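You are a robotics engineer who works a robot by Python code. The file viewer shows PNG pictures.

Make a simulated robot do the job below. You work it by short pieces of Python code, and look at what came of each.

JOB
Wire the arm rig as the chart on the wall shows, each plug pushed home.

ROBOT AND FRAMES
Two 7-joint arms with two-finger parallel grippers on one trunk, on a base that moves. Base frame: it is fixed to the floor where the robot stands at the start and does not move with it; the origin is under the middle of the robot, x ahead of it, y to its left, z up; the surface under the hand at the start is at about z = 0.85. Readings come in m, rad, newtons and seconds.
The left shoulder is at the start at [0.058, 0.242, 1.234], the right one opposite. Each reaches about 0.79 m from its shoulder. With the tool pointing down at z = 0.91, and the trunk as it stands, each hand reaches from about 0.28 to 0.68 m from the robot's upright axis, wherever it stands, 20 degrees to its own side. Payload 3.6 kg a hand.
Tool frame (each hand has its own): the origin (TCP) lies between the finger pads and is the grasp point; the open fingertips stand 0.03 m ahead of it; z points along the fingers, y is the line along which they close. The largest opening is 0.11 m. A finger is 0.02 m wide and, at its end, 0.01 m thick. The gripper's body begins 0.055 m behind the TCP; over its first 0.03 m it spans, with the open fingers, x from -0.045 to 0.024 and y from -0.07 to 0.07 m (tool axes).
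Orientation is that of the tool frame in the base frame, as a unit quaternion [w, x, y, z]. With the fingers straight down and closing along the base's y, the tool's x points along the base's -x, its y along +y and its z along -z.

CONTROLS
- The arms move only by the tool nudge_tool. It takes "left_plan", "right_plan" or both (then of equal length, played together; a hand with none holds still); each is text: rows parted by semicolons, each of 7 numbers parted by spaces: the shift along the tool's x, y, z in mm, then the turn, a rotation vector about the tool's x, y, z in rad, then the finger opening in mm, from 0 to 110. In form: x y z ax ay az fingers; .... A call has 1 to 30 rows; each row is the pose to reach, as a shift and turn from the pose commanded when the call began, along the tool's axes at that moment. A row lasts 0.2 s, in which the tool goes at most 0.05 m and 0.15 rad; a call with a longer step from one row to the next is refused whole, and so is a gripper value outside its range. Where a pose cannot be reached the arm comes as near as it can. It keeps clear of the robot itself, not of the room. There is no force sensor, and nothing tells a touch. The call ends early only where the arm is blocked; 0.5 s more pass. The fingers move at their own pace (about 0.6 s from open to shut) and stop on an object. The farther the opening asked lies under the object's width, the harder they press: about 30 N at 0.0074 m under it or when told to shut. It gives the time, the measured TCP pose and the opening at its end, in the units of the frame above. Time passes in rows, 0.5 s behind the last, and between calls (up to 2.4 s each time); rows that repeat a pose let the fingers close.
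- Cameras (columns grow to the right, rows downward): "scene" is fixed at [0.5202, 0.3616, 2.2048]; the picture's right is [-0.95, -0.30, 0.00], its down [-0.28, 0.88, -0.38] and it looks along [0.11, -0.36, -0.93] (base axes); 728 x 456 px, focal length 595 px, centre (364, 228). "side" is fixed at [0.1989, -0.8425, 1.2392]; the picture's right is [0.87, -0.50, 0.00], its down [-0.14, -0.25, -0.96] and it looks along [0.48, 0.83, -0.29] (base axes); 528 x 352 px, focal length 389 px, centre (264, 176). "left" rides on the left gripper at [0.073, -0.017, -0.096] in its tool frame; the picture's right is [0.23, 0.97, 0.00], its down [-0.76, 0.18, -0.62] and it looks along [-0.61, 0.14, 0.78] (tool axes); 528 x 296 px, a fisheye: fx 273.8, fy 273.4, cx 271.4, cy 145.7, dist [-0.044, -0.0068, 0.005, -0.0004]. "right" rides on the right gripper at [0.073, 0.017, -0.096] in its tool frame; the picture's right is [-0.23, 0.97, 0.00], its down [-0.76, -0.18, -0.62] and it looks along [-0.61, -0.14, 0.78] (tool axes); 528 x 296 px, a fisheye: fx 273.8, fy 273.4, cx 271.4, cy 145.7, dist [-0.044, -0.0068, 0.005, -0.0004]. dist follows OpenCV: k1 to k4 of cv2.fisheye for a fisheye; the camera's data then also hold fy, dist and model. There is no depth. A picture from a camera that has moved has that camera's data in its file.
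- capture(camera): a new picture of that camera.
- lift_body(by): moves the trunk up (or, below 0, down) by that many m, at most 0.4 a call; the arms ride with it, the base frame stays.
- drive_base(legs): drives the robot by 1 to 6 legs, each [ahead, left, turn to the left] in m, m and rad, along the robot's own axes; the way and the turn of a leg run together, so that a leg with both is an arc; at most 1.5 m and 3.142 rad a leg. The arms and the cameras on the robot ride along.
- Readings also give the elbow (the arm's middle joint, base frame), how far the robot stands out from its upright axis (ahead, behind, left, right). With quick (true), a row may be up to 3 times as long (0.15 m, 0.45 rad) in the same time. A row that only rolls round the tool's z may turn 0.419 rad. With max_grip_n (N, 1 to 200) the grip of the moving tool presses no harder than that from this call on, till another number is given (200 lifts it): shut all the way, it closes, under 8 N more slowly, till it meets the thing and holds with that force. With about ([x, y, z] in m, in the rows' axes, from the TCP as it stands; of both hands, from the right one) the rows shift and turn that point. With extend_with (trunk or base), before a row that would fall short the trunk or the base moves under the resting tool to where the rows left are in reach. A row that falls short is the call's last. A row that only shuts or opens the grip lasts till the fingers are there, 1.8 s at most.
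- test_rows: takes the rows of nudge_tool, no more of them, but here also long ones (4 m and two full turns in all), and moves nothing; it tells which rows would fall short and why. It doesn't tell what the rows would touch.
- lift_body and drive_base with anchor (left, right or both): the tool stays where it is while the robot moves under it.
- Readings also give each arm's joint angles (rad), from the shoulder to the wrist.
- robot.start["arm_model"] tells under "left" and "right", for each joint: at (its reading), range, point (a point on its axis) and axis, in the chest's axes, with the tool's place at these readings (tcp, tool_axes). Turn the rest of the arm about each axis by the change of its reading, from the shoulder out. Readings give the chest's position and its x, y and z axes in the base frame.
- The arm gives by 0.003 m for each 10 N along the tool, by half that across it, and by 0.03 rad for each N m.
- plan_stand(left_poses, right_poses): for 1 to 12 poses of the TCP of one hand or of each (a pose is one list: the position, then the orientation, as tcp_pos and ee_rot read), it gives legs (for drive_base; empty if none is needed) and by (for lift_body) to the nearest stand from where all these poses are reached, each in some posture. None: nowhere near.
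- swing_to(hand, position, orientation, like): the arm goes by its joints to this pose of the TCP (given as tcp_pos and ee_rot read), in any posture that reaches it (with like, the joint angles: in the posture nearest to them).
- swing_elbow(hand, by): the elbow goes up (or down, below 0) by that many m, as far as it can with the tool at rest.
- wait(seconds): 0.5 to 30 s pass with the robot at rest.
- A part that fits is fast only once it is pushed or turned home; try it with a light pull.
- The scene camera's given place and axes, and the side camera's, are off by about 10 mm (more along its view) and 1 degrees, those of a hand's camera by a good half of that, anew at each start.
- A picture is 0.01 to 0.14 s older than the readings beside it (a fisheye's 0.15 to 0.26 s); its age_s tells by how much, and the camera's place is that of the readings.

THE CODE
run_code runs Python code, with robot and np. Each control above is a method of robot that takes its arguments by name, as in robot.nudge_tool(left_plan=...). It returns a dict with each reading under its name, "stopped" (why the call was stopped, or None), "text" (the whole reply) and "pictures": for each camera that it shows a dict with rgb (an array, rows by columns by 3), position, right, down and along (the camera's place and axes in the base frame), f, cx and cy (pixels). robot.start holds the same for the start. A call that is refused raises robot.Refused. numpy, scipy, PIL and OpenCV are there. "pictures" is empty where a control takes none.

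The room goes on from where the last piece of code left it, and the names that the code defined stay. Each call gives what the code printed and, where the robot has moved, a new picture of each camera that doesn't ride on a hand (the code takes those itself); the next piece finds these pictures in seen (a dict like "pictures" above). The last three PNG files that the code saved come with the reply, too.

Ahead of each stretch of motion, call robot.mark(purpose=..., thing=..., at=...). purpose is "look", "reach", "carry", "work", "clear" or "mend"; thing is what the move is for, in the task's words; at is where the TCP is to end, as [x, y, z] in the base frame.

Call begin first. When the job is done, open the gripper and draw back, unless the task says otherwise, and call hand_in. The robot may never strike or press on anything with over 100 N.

Request:
begin()

```text
The code runs in /workdir/runs/start0.
t: 0.0
left_tcp_pos: [0.462, 0.1038, 1.2631]
left_ee_rot: [0.0, 0.0, 1.0, 0.0]
left_grip_width: 0.1099
left_joint angles: [2.283, 0.419, -1.724, 1.501, 2.838, -2.115, 1.805]
left_elbow: [0.3036, 0.3434, 1.3999]
right_tcp_pos: [0.4074, -0.2695, 1.2135]
right_ee_rot: [0.0, -0.001, 1.0, -0.001]
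right_grip_width: 0.11
right_joint angles: [2.183, 0.99, -1.632, 1.939, -1.995, 2.269, -2.974]
right_elbow: [0.2318, -0.4846, 1.3278]
trunk travel left (down, up): [-0.349, 0.414]
robot x, y, heading: [0.002, -0.001, -0.001]
stands out: [0.517, 0.27, 0.411, 0.553]
chest position: [0.0395, 0.0003, 1.2352]
chest axes: [[0.9942, 0.0, -0.1077], [0.0, 1.0, 0.0001], [0.1077, -0.0001, 0.9942]]
at 0 s; pictures: scene, side
```

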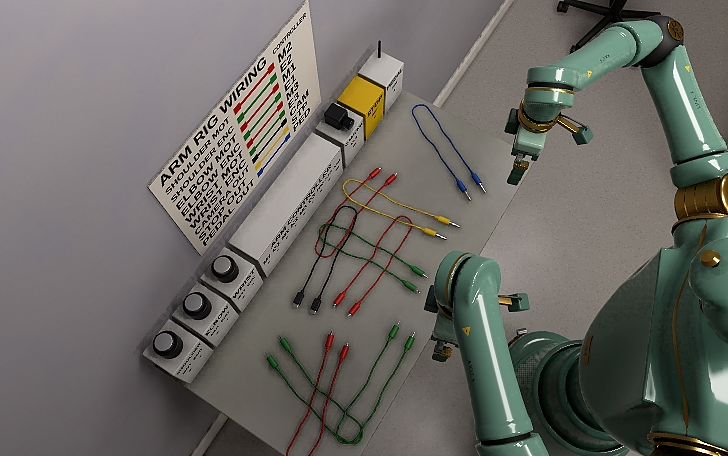

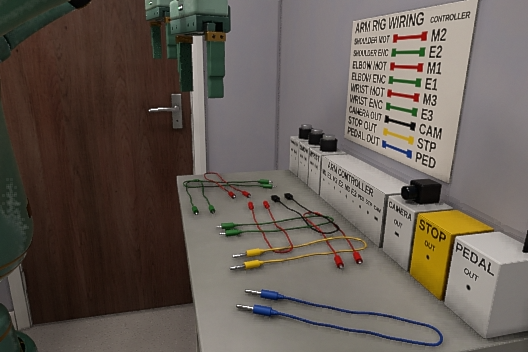

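```python
import numpy as np, cv2
from PIL import Image
print(robot.start.keys())
for k,v in robot.start.items():
    if k not in('pictures','text'): print(k,v)
P=robot.start['pictures']
for k,v in P.items(): print(k,{a:b for a,b in v.items() if a!='rgb'})
def save(rgb,name,s=2,box=None):
    im=Image.fromarray(rgb)
    if box: im=im.crop(box)
    im=im.resize((int(im.width*s),int(im.height*s)),Image.LANCZOS); im.save(name)
save(P['scene']['rgb'],'scene.png',2.5)
save(P['side']['rgb'],'side.png',3)
L=robot.capture(camera='left'); print(L['text'], L.keys())
R=robot.capture(camera='right')
l=L['pictures']['left']; r=R['pictures']['right']
print({a:b for a,b in l.items() if a!='rgb'})
save(np.vstack([l['rgb'],r['rgb']]),'hands.png',2.5)
```

```text
dict_keys(['stopped', 'text', 't', 'left_tcp_pos', 'left_ee_rot', 'left_grip_width', 'left_joint angles', 'left_elbow', 'right_tcp_pos', 'right_ee_rot', 'right_grip_width', 'right_joint angles', 'right_elbow', 'trunk travel left (down, up)', 'robot x, y, heading', 'stands out', 'chest position', 'chest axes', 'pictures', 'arm_model'])
stopped None
t 0.0
left_tcp_pos [0.462, 0.1038, 1.2631]
left_ee_rot [0.0, 0.0, 1.0, 0.0]
left_grip_width 0.1099
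left_joint angles [2.283, 0.419, -1.724, 1.501, 2.838, -2.115, 1.805]
left_elbow [0.3036, 0.3434, 1.3999]
right_tcp_pos [0.4074, -0.2695, 1.2135]
right_ee_rot [0.0, -0.001, 1.0, -0.001]
right_grip_width 0.11
right_joint angles [2.183, 0.99, -1.632, 1.939, -1.995, 2.269, -2.974]
right_elbow [0.2318, -0.4846, 1.3278]
trunk travel left (down, up) [-0.349, 0.414]
robot x, y, heading [0.002, -0.001, -0.001]
stands out [0.517, 0.27, 0.411, 0.553]
chest position [0.0395, 0.0003, 1.2352]
chest axes [[0.9942, 0.0, -0.1077], [0.0, 1.0, 0.0001], [0.1077, -0.0001, 0.9942]]
arm_model {'left': {'at': [2.28202, 0.41853, -1.72369, 1.50046, 2.83808, -2.11551, 1.8045], 'range': [[-1.15192, 2.96706], [-0.40143, 2.56563], [-2.56563, 2.56563], [0.03491, 2.51327], [-2.86234, 2.86234], [-2.86234, 2.86234], [-3.00197, 3.00197]], 'point': [[0.0194, 0.1738, 0.0002], [0.0194, 0.2418, 0.0002], [0.0841, 0.2799, 0.0561], [0.247, 0.3423, 0.1907], [0.3079, 0.2756, 0.2251], [0.3962, 0.1047, 0.2621], [0.4022, 0.1047, 0.2074]], 'axis': [[0.0, -1.0, 0.0001], [-0.6532, 0.0001, 0.7572], [-0.6919, -0.4064, -0.5968], [0.5987, 0.1391, -0.7888], [-0.4512, 0.8723, -0.1886], [-0.8917, 0.2, 0.406], [-0.1081, 0.0004, 0.9941]], 'slides': [False, False, False, False, False, False, False], 'tcp': [0.4168, 0.1047, 0.0732], 'tool_axes': [[-0.9941, -0.0008, -0.1081], [-0.0008, 1.0, -0.0005], [0.1081, -0.0004, -0.9941]]}, 'right': {'at': [2.18411, 0.98943, -1.63206, 1.93871, -1.99578, 2.2684, -2.97422], 'range': [[-1.15192, 2.96706], [-0.40143, 2.56563], [-2.56563, 2.56563], [0.03491, 2.51327], [-2.86234, 2.86234], [-2.86234, 2.86234], [-3.00197, 3.00197]], 'point': [[0.0194, -0.1736, 0.0002], [0.0194, -0.2416, 0.0002], [0.0614, -0.3198, 0.0298], [0.1803, -0.4864, 0.1115], [0.2468, -0.4285, 0.1511], [0.3463, -0.2695, 0.2075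], [0.3522, -0.2695, 0.1528]], 'axis': [[0.0, -1.0, 0.0001], [0.576, -0.0001, -0.8175], [0.4489, -0.8357, 0.3164], [-0.5331, 0.0337, 0.8454], [0.5077, 0.812, 0.2877], [-0.0897, 0.8538, -0.5129], [0.1076, -0.0001, -0.9942]], 'slides': [False, False, False, False, False, False, False], 'tcp': [0.3667, -0.2695, 0.0186], 'tool_axes': [[-0.9942, -0.0001, -0.1076], [-0.0001, 1.0, -0.0001], [0.1076, -0.0001, -0.9942]]}}
scene {'position': array([0.5202, 0.3616, 2.2048]), 'right': array([-0.9541, -0.2996,  0.    ]), 'down': array([-0.2772,  0.8825, -0.3799]), 'along': array([ 0.1138, -0.3625, -0.925 ]), 'f': 594.7, 'cx': 364.0, 'cy': 228.0, 'age_s': 0.033}
right {'position': array([ 0.3328, -0.2513,  1.3098]), 'right': array([2.267e-01, 9.740e-01, 7.000e-04]), 'down': array([ 0.762 , -0.1779,  0.6227]), 'along': array([ 0.6066, -0.1406, -0.7824]), 'f': 273.8, 'cx': 271.4, 'cy': 145.7, 'fy': 273.4, 'dist': array([-0.044 , -0.0068,  0.005 , -0.0004]), 'model': 'fisheye', 'age_s': 0.239}
left {'position': array([0.3899, 0.0882, 1.3589]), 'right': array([-2.282e-01,  9.736e-01, -7.000e-04]), 'down': array([0.7622, 0.1791, 0.6221]), 'along': array([ 0.6058,  0.1415, -0.783 ]), 'f': 273.8, 'cx': 271.4, 'cy': 145.7, 'fy': 273.4, 'dist': array([-0.044 , -0.0068,  0.005 , -0.0004]), 'model': 'fisheye', 'age_s': 0.225}
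side {'position': array([ 0.1989, -0.8425,  1.2392]), 'right': array([ 0.8668, -0.4987,  0.    ]), 'down': array([-0.1423, -0.2472, -0.9585]), 'along': array([ 0.478 ,  0.8308, -0.2852]), 'f': 388.9, 'cx': 264.0, 'cy': 176.0, 'age_s': 0.037}
taken dict_keys(['stopped', 'text', 'taken', 'pictures'])
{'position': array([0.3899, 0.0882, 1.3589]), 'right': array([-2.282e-01,  9.736e-01, -7.000e-04]), 'down': array([0.7622, 0.1791, 0.6221]), 'along': array([ 0.6058,  0.1415, -0.783 ]), 'f': 273.8, 'cx': 271.4, 'cy': 145.7, 'fy': 273.4, 'dist': array([-0.044 , -0.0068,  0.005 , -0.0004]), 'model': 'fisheye', 'age_s': 0.225}
at 0 s; pictures: scene.png, side.png, hands.png
```

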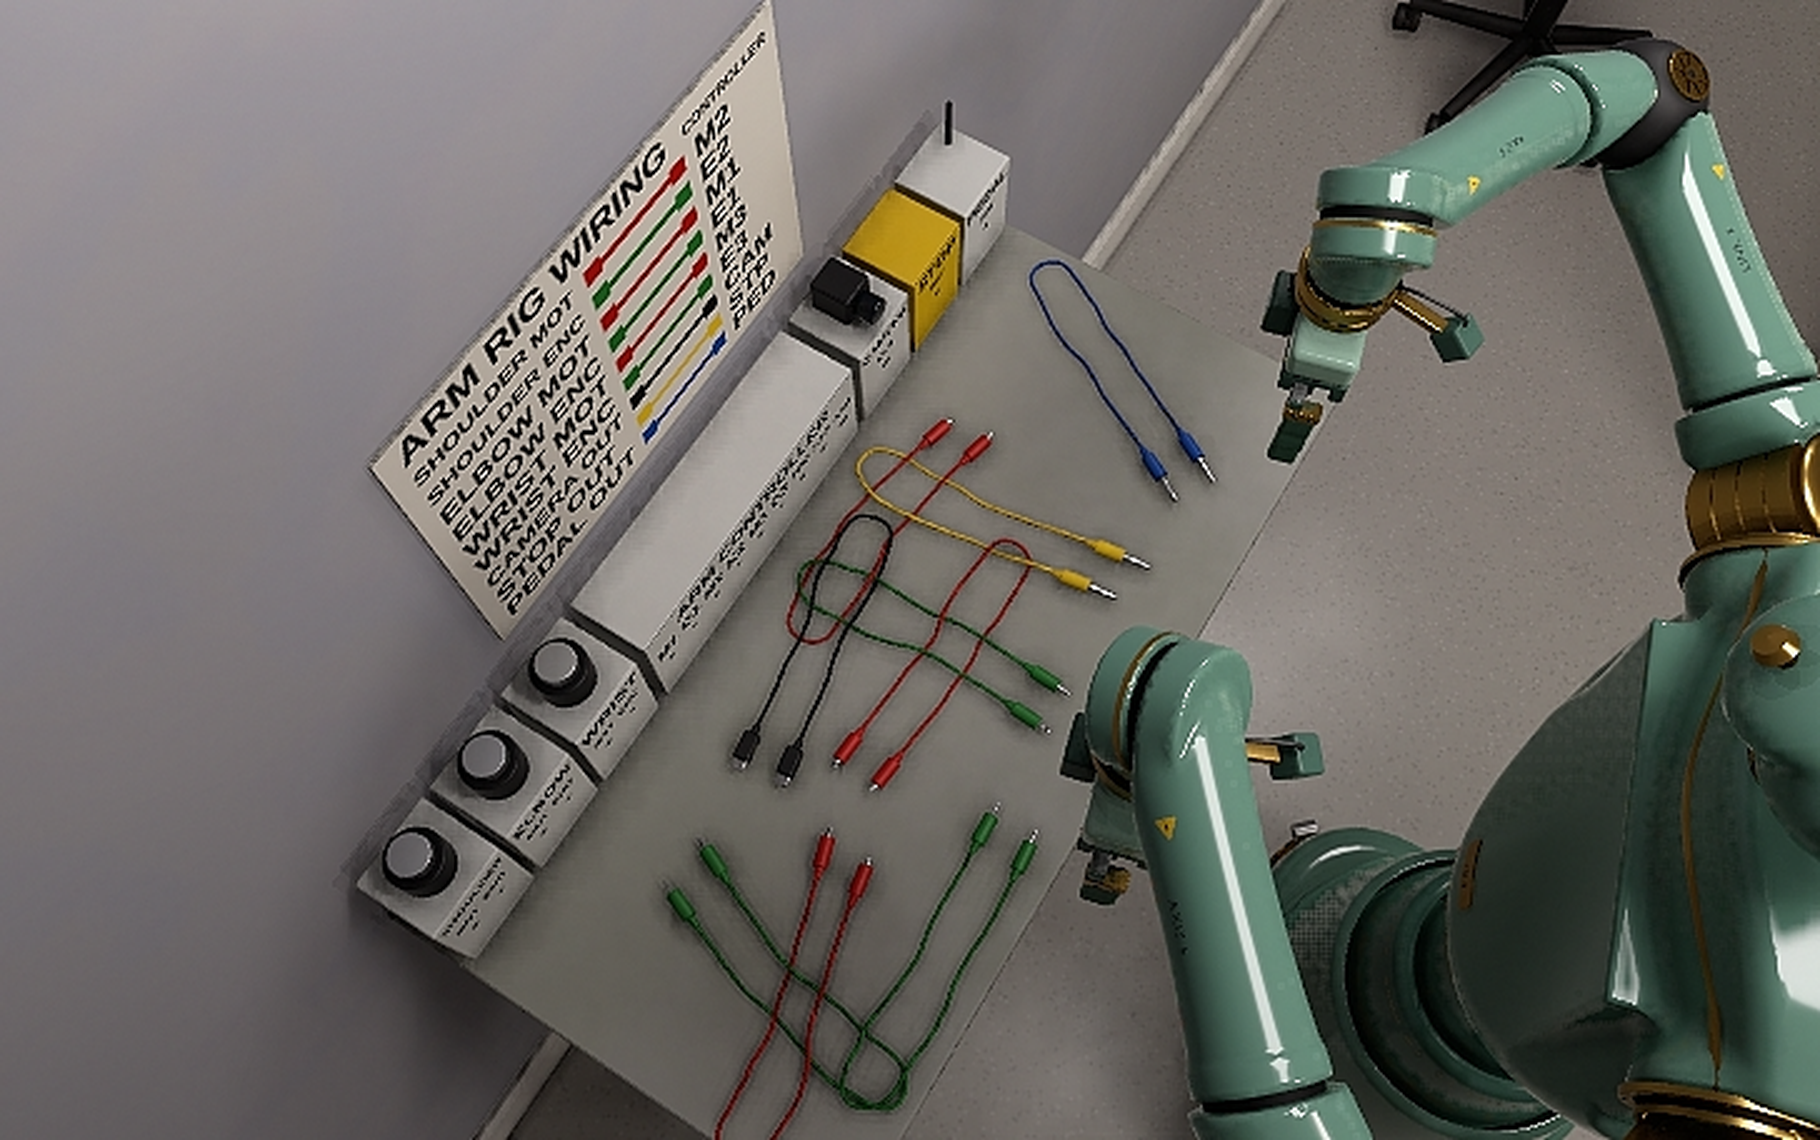

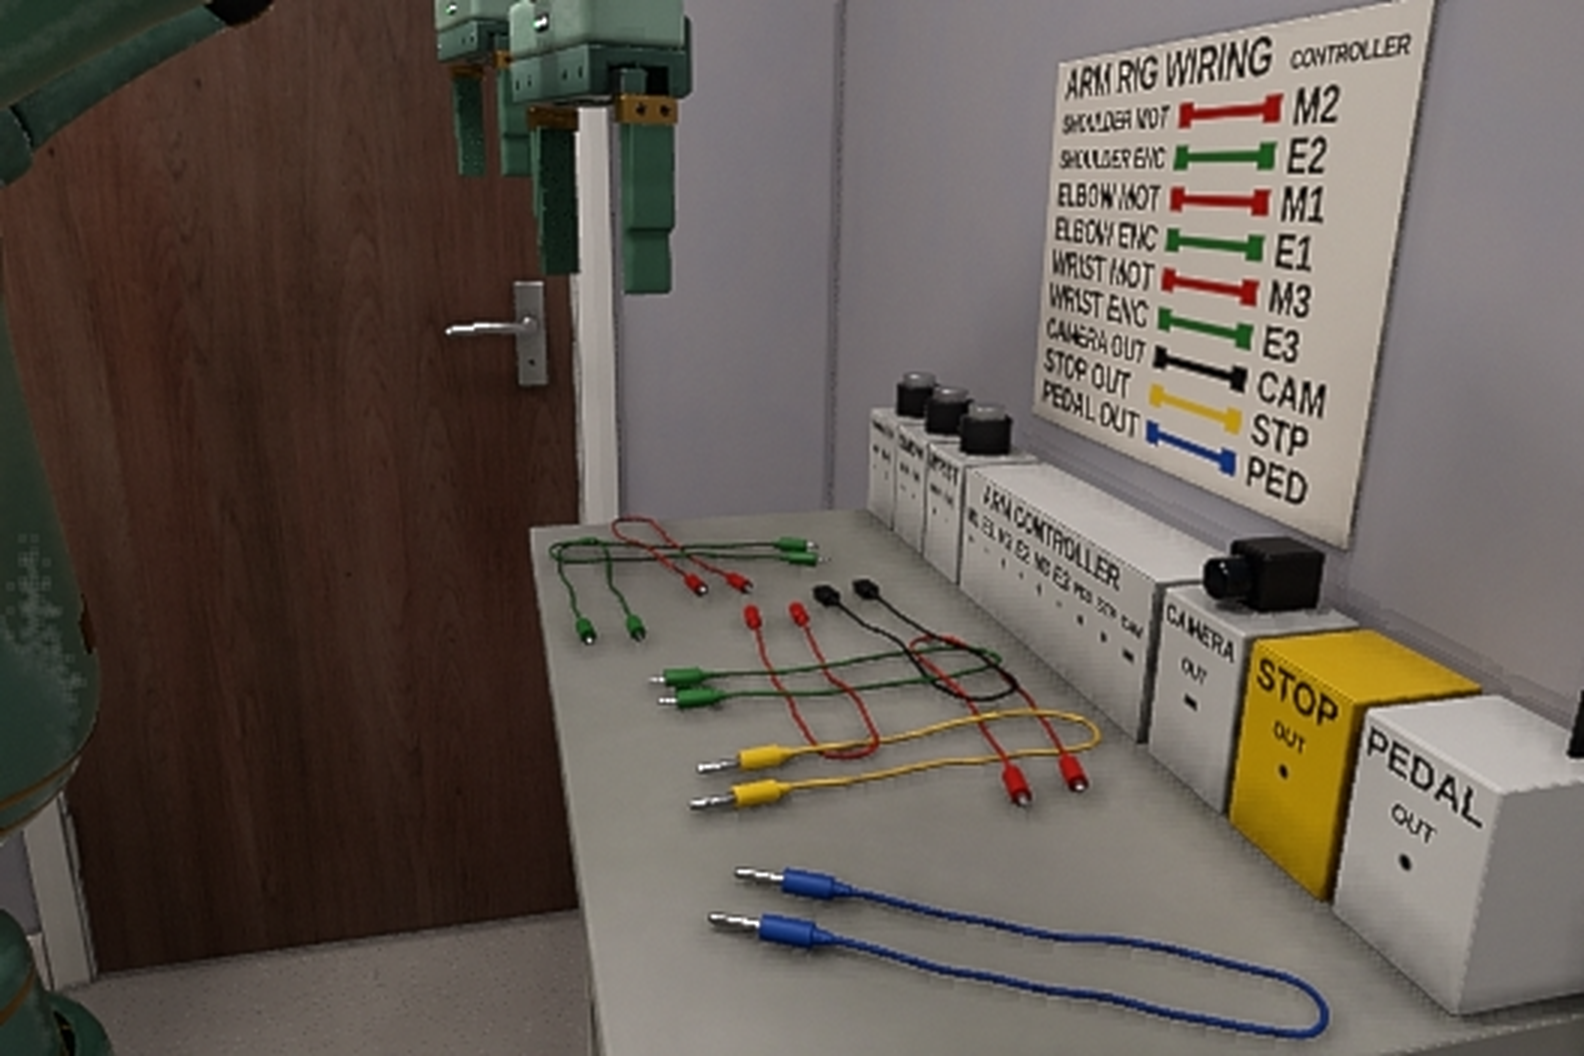

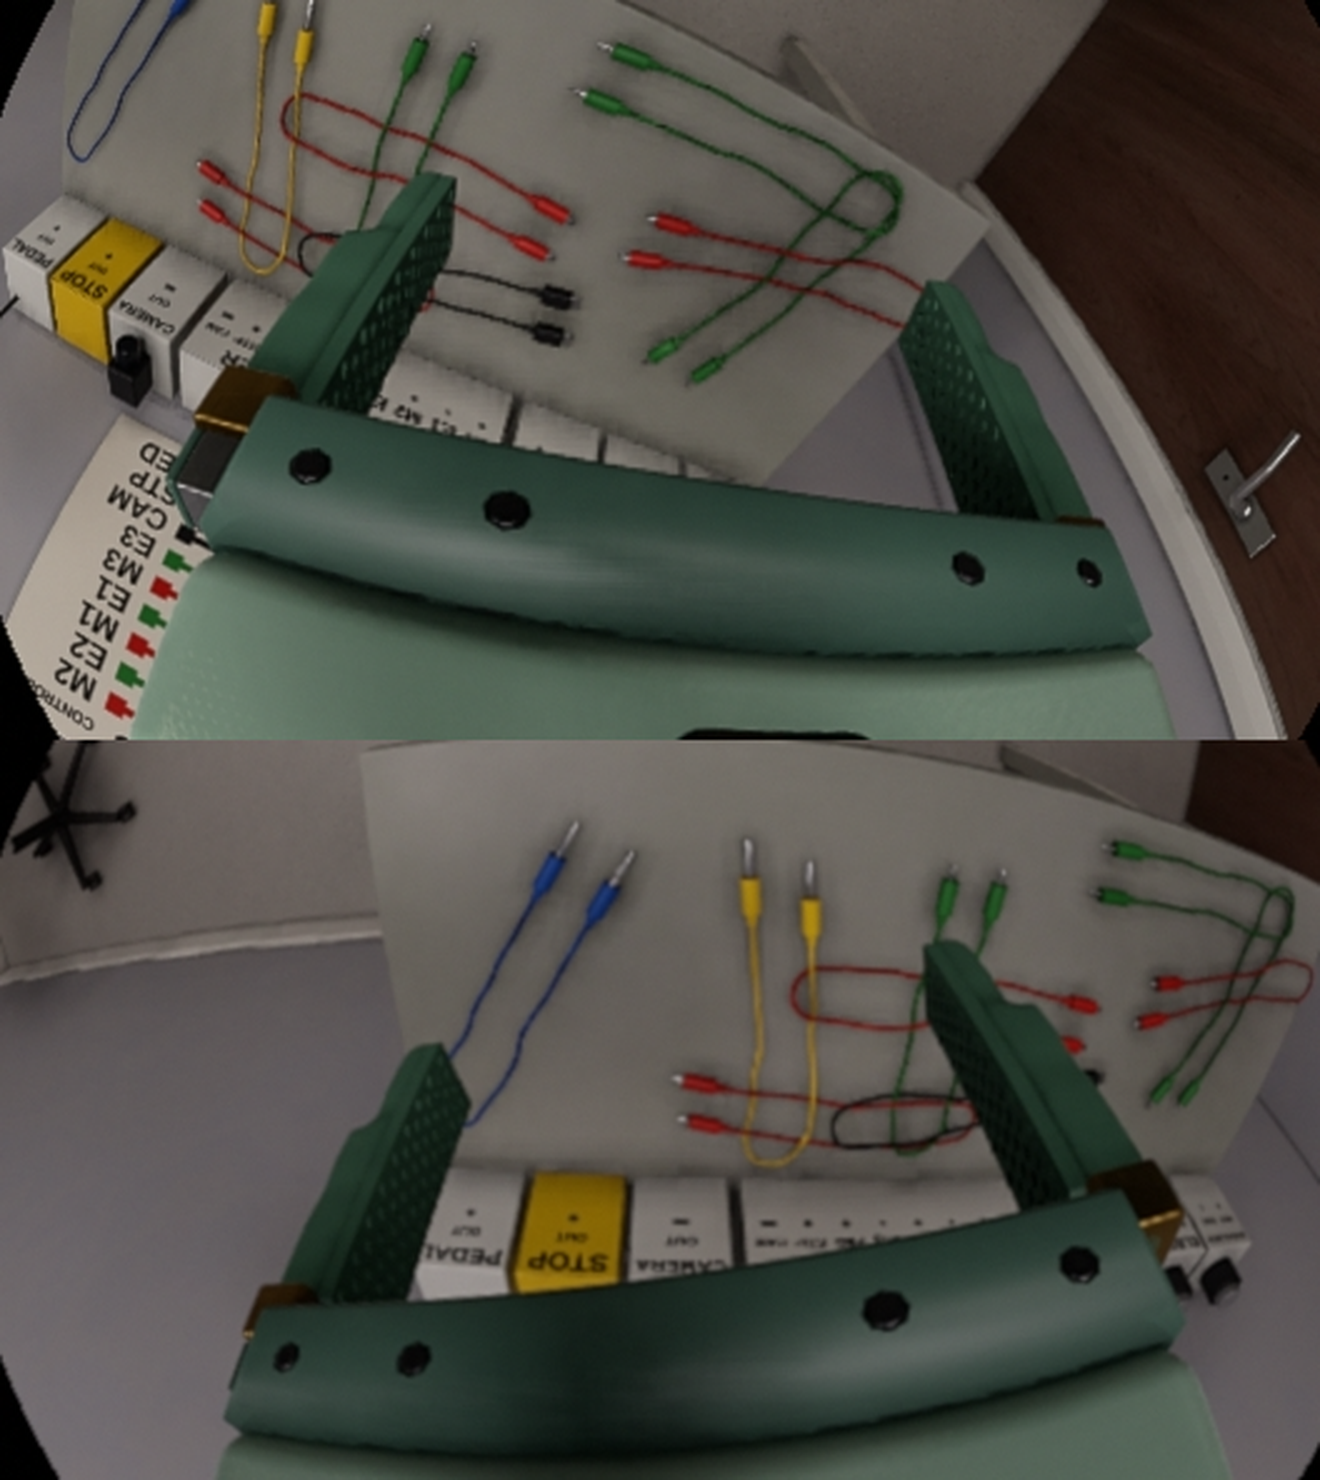

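```python
from scipy.spatial.transform import Rotation as Rot
from PIL import ImageDraw
def camR(c): 
    M=np.array([c['right'],c['down'],c['along']],float); U,_,Vt=np.linalg.svd(M); return U@Vt
def proj(c,X):
    X=np.asarray(X,float); q=(X-np.asarray(c['position']))@camR(c).T
    if c.get('model')=='fisheye':
        r=np.hypot(q[...,0],q[...,1]); th=np.arctan2(r,q[...,2]); k=c['dist']
        td=th*(1+k[0]*th**2+k[1]*th**4+k[2]*th**6+k[3]*th**8); s=td/np.maximum(r,1e-12)
        return np.stack([c['f']*s*q[...,0]+c['cx'],c['fy']*s*q[...,1]+c['cy']],-1)
    return np.stack([c['f']*q[...,0]/q[...,2]+c['cx'],c['f']*q[...,1]/q[...,2]+c['cy']],-1)
def ray(c,uv):
    uv=np.asarray(uv,float)
    if c.get('model')=='fisheye':
        x=(uv[...,0]-c['cx'])/c['f']; y=(uv[...,1]-c['cy'])/c['fy']; td=np.hypot(x,y); th=td.copy(); k=c['dist']
        for _ in range(12): th=td/(1+k[0]*th**2+k[1]*th**4+k[2]*th**6+k[3]*th**8)
        s=np.sin(th)/np.maximum(td,1e-12); q=np.stack([x*s,y*s,np.cos(th)],-1)
    else:
        q=np.stack([(uv[...,0]-c['cx'])/c['f'],(uv[...,1]-c['cy'])/c['f'],np.ones(uv.shape[:-1])],-1); q=q/np.linalg.norm(q,axis=-1,keepdims=True)
    return q@camR(c)
def hit(c,uv,p0,n):
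    d=ray(c,uv); o=np.asarray(c['position']); t=((np.asarray(p0)-o)@n)/(d@n); return o+d*t[...,None]
def hitz(c,uv,z): return hit(c,uv,[0,0,z],np.array([0,0,1.]))
def tri(obs):
    A=np.zeros((3,3));b=np.zeros(3)
    for c,uv in obs:
        d=ray(c,uv); M=np.eye(3)-np.outer(d,d); A+=M; b+=M@c['position']
    X=np.linalg.solve(A,b); return X,[np.round(proj(c,X)-uv,1) for c,uv in obs]
def warp(c,o,eu,ev,w,h,res):
    u,v=np.meshgrid(np.arange(w),np.arange(h)); X=np.asarray(o)+u[...,None]*res*np.asarray(eu)+v[...,None]*res*np.asarray(ev)
    p=proj(c,X).astype(np.float32)-0.5*0
    return cv2.remap(c['rgb'],p[...,0],p[...,1],cv2.INTER_CUBIC)
def top(c,x0,x1,y0,y1,z,res=0.001,grid=0.05):
    w=int((y1-y0)/res);h=int((x1-x0)/res)
    im=Image.fromarray(warp(c,[x1,y1,z],[0,-1,0],[-1,0,0],w,h,res)); d=ImageDraw.Draw(im)
    for x in np.arange(np.ceil(x0/grid)*grid,x1,grid):
        d.text((2,(x1-x)/res-5),'%.2f'%x,fill=(0,255,255))
        for y in np.arange(np.ceil(y0/grid)*grid,y1,grid):
            u=(y1-y)/res;v=(x1-x)/res; d.line([u-2,v,u+2,v],fill=(0,255,255));d.line([u,v-2,u,v+2],fill=(0,255,255))
    for y in np.arange(np.ceil(y0/grid)*grid,y1,grid): d.text(((y1-y)/res-12,2),'%.2f'%y,fill=(0,255,255))
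    return im
S0=P['scene'];D0=P['side'];L0=l;R0=r
top(S0,0.2,1.15,-0.65,0.75,0.855).save('t1.png')
top(L0,0.2,1.15,-0.65,0.75,0.855).save('t2.png')
top(R0,0.2,1.15,-0.65,0.75,0.855).save('t3.png')
```

```text
at 0 s; pictures: t1.png, t2.png, t3.png
```

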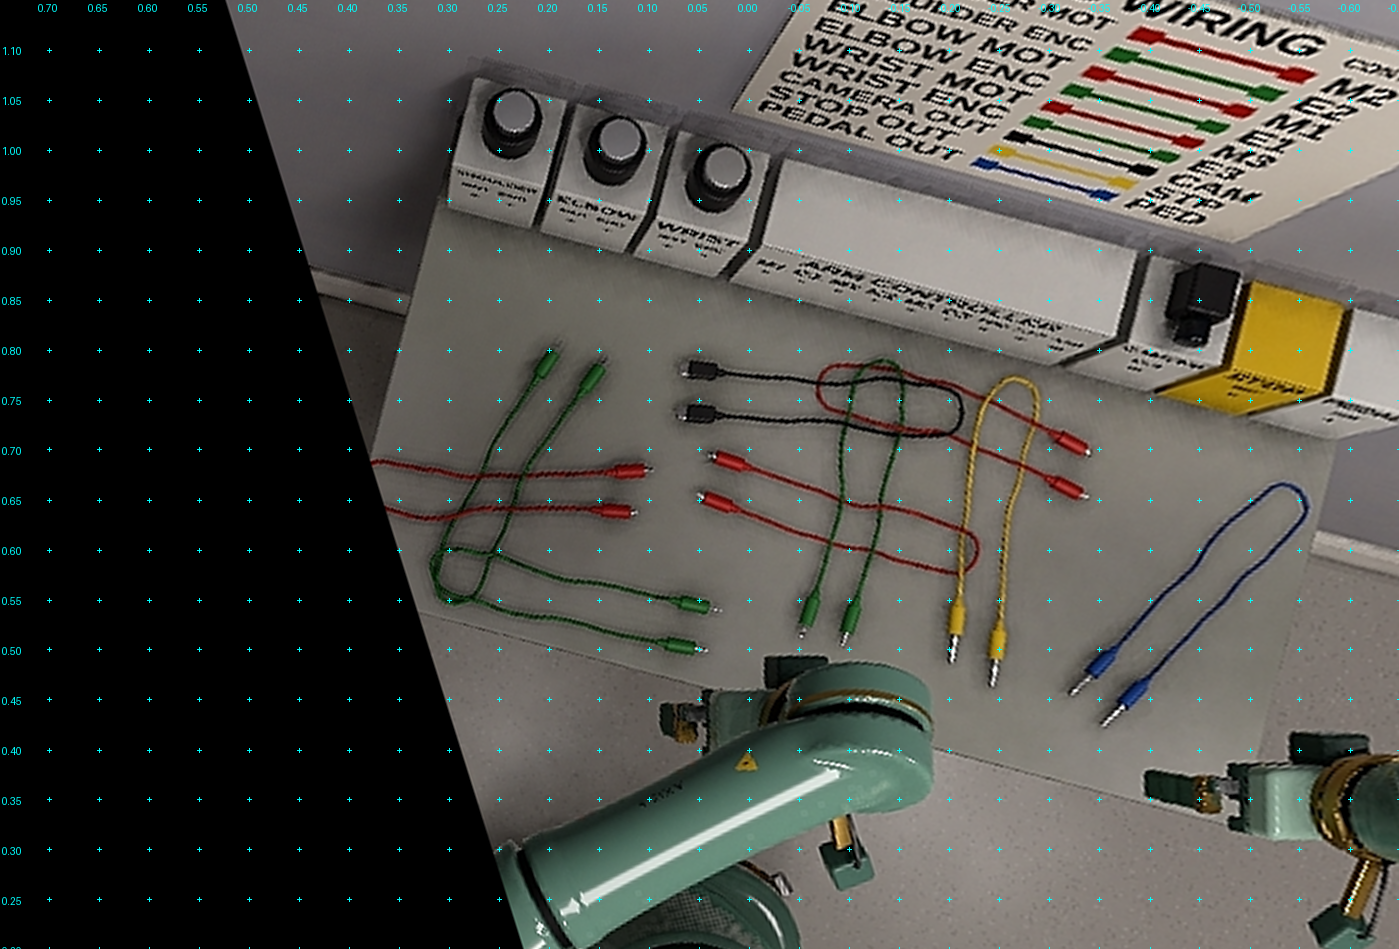

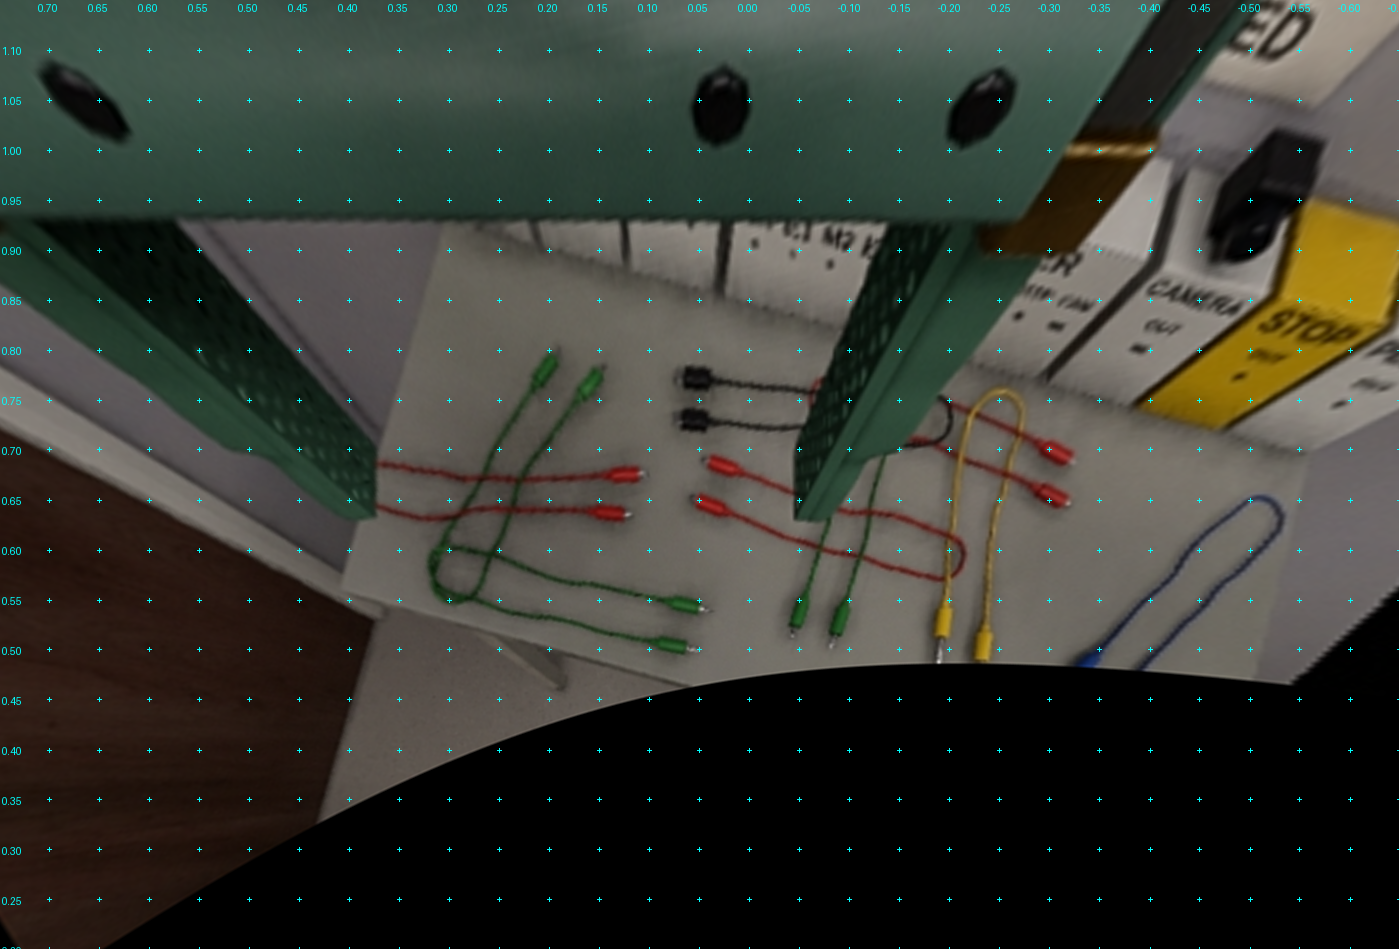

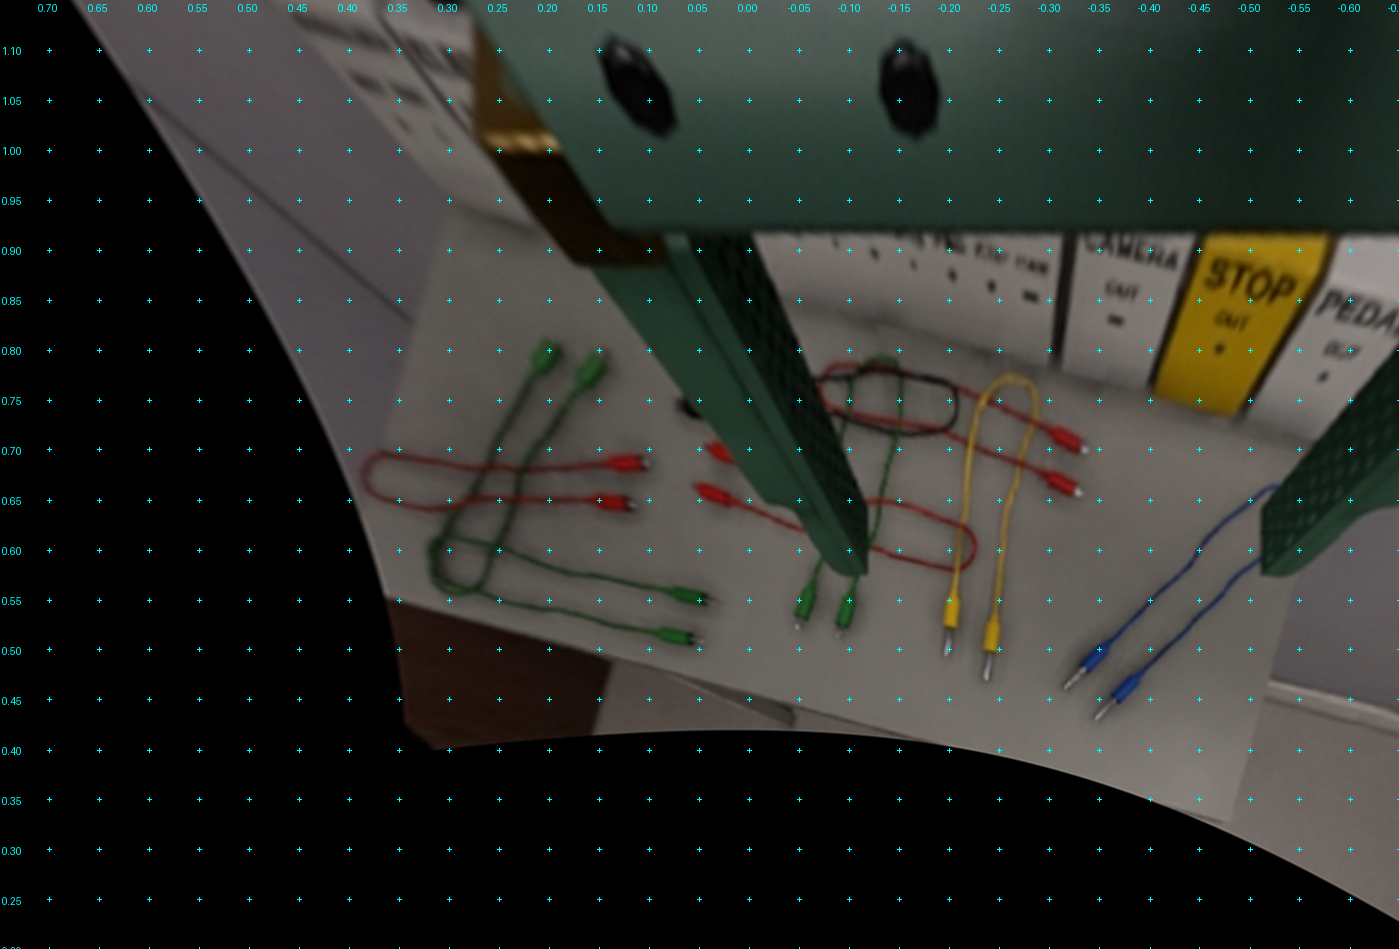

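```python
def zoom(c,box,s,name=None,step=10):
    x0,y0,x1,y1=box
    rgb=c['rgb'] if isinstance(c,dict) else c
    M=np.array([[s,0,-x0*s+ (s-1)/2],[0,s,-y0*s+(s-1)/2]],float)
    im=Image.fromarray(cv2.warpAffine(rgb,M,(int((x1-x0)*s),int((y1-y0)*s)),flags=cv2.INTER_CUBIC)); d=ImageDraw.Draw(im)
    if step:
      for x in range(int(np.ceil(x0/step))*step,x1,step):
        u=(x-x0)*s+(s-1)/2; d.line([u,0,u,6],fill=(0,255,255)); d.text((u-8,7),str(x),fill=(0,255,255))
        for y in range(int(np.ceil(y0/step))*step,y1,step):
            v=(y-y0)*s+(s-1)/2; d.point([u,v],fill=(0,255,255))
      for y in range(int(np.ceil(y0/step))*step,y1,step):
        v=(y-y0)*s+(s-1)/2; d.line([0,v,6,v],fill=(0,255,255)); d.text((8,v-5),str(y),fill=(0,255,255))
    if name: im.save(name)
    return im
zoom(D0,(280,115,528,345),6,'a.png')
zoom(D0,(170,160,380,280),8,'b.png')
zoom(S0,(250,150,470,330),7,'c.png')
```

```text
at 0 s; pictures: a.png, b.png, c.png
```

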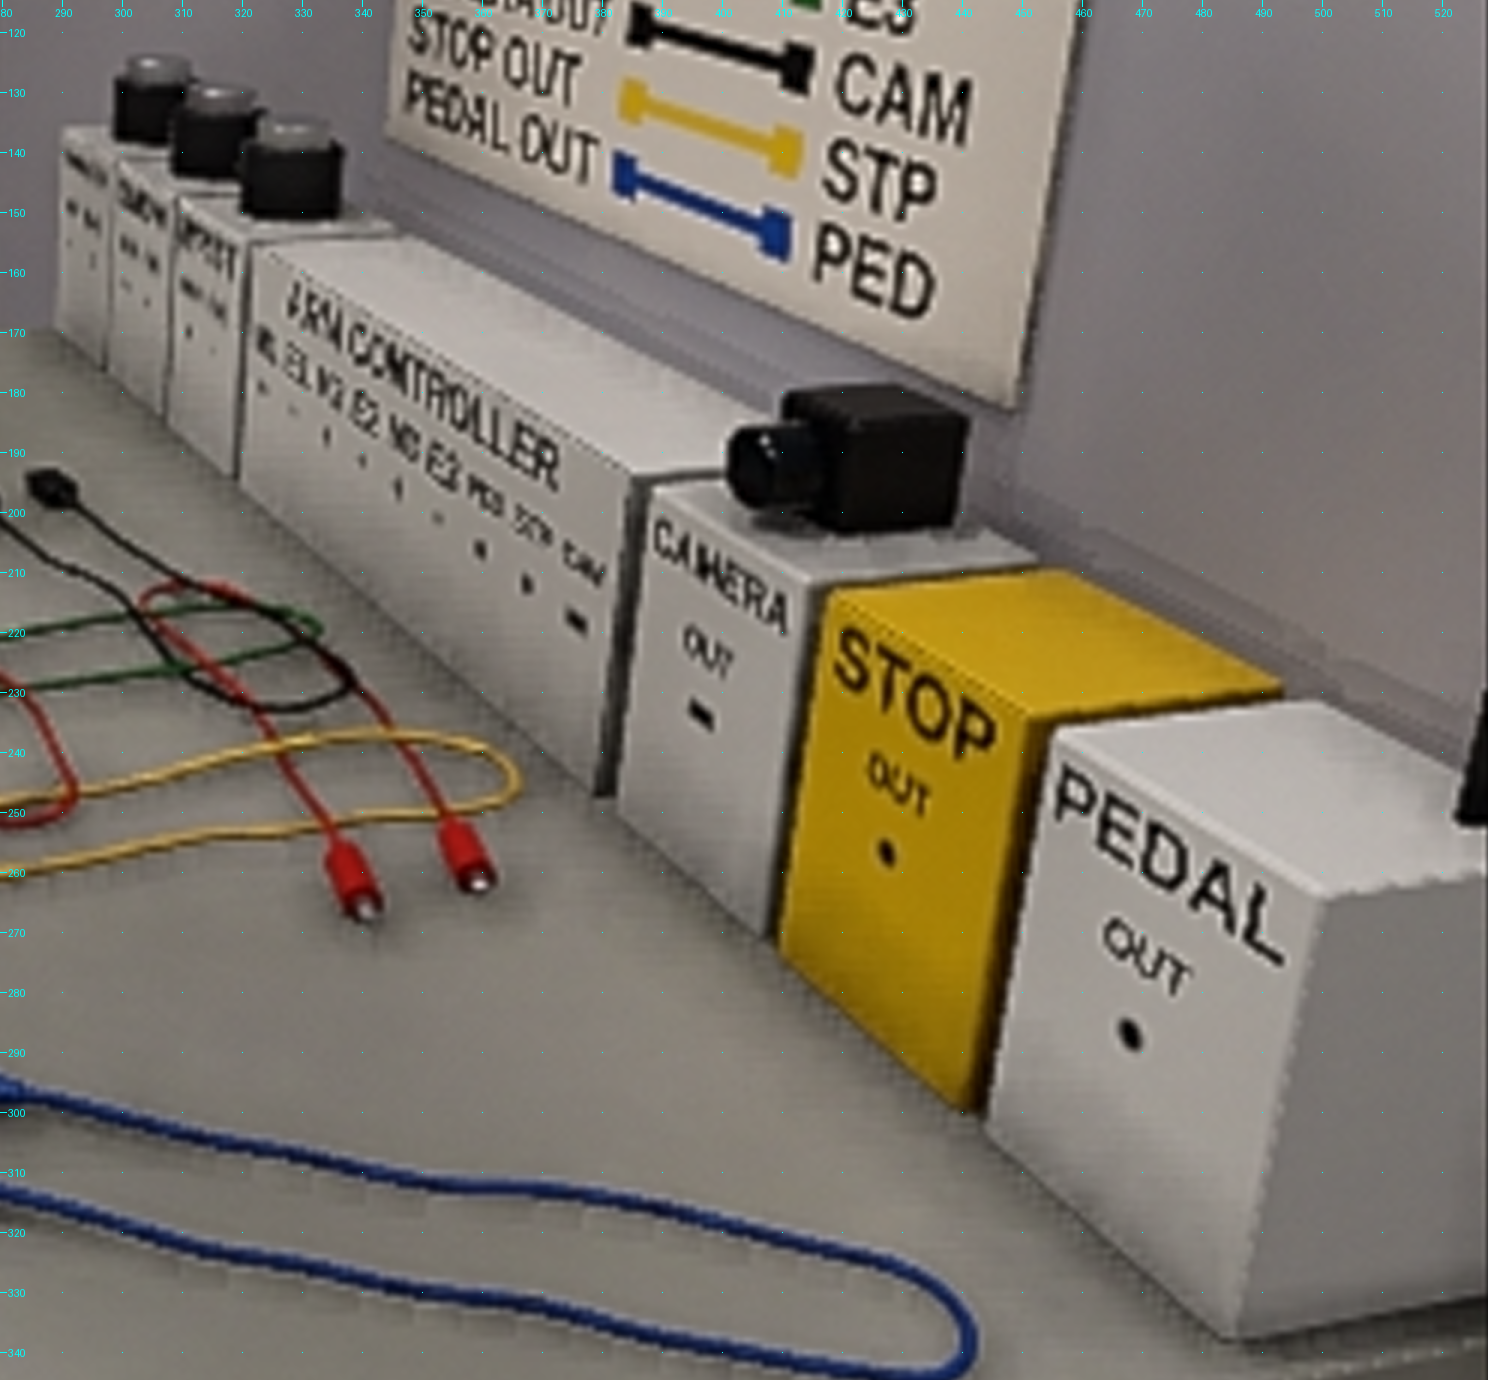

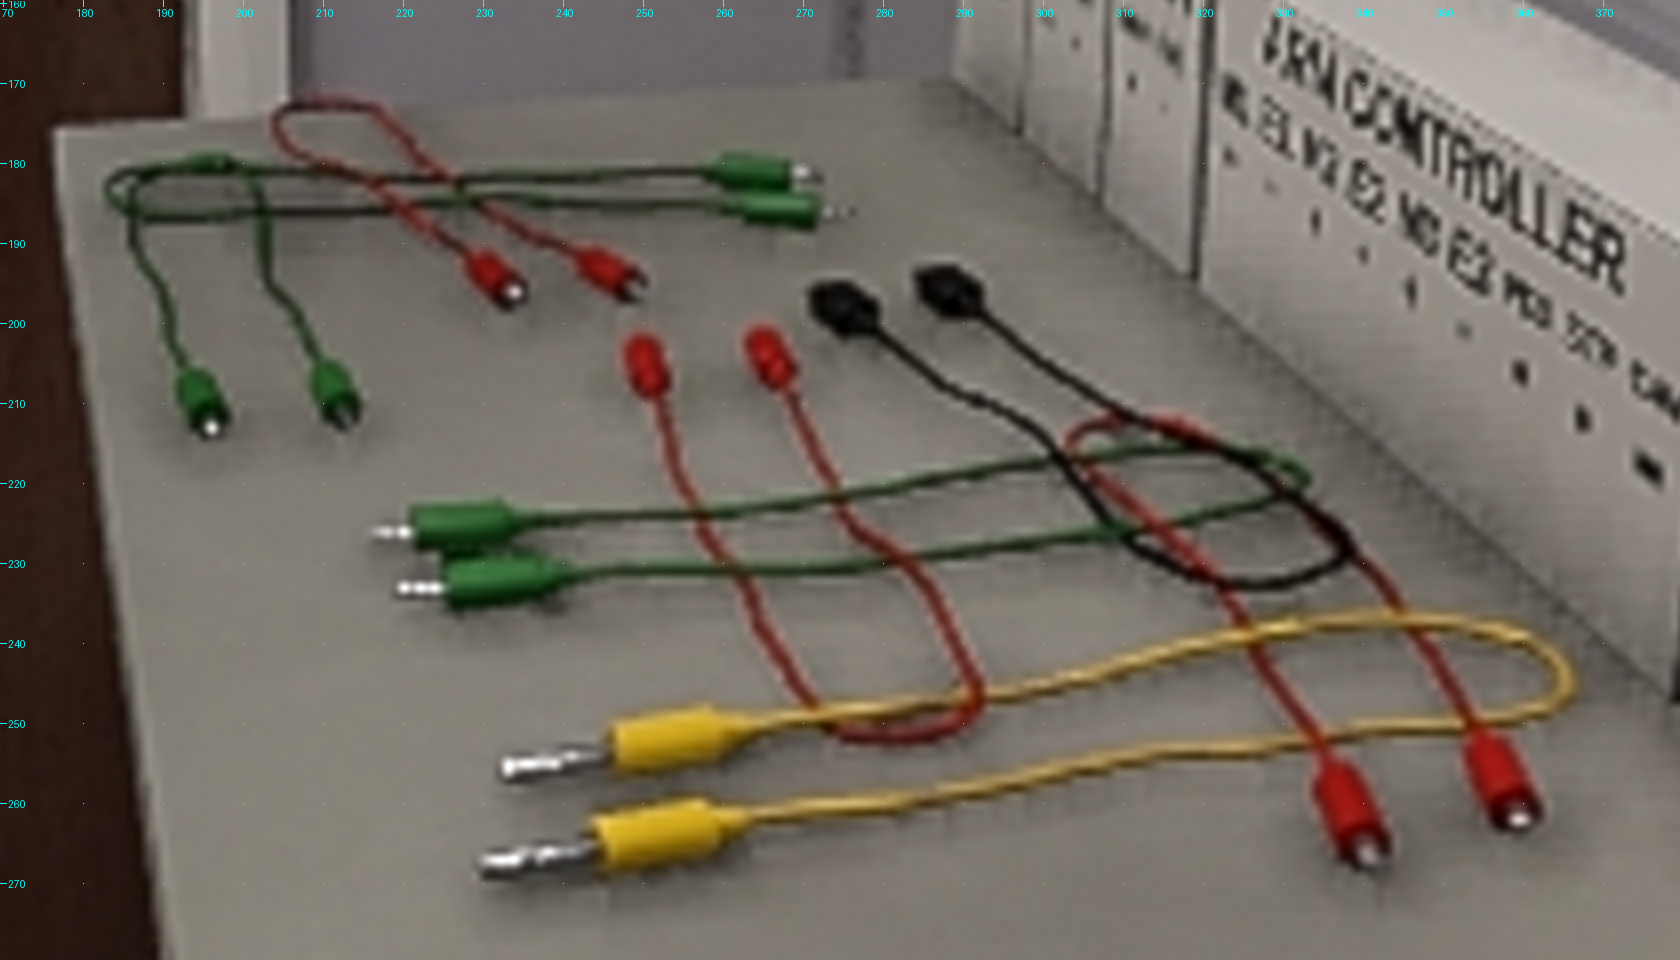

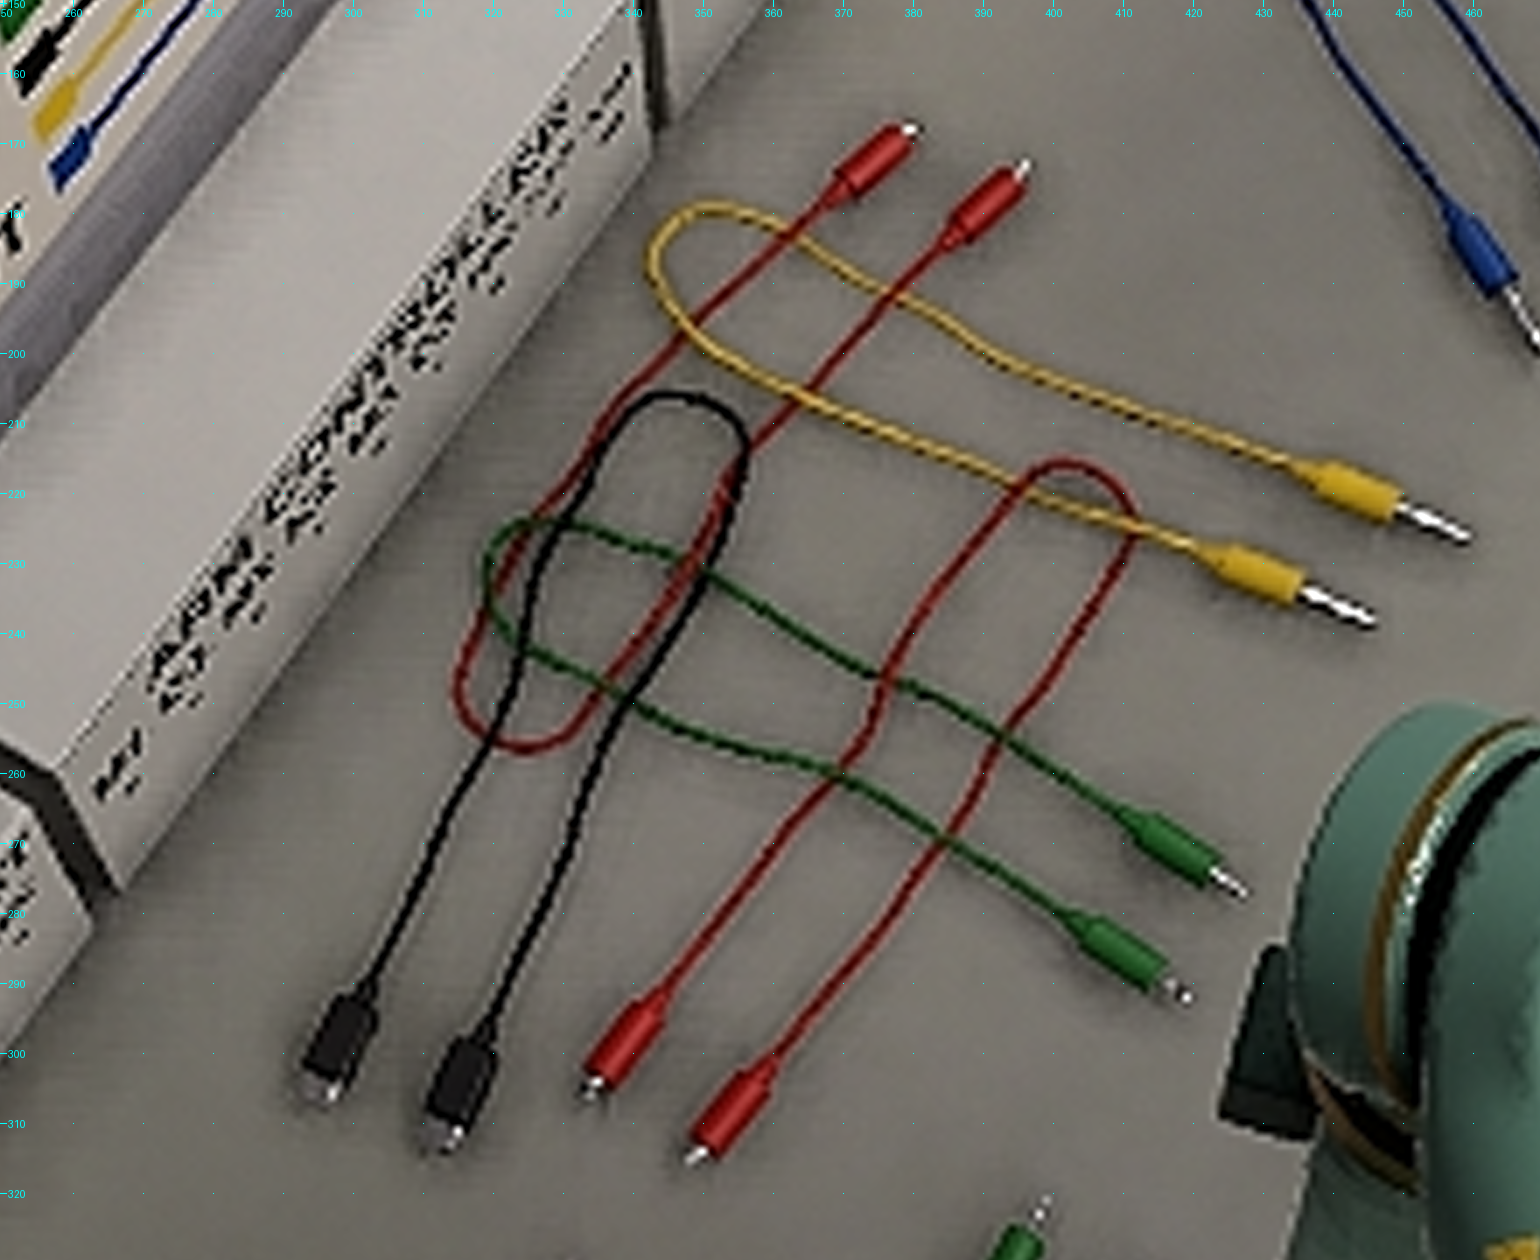

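```python
zoom(R0,(160,20,528,240),4.5,'a.png')
zoom(L0,(0,0,320,200),5,'b.png')
zoom(S0,(140,60,500,390),4.4,'c.png')
```

```text
at 0 s; pictures: a.png, b.png, c.png
```

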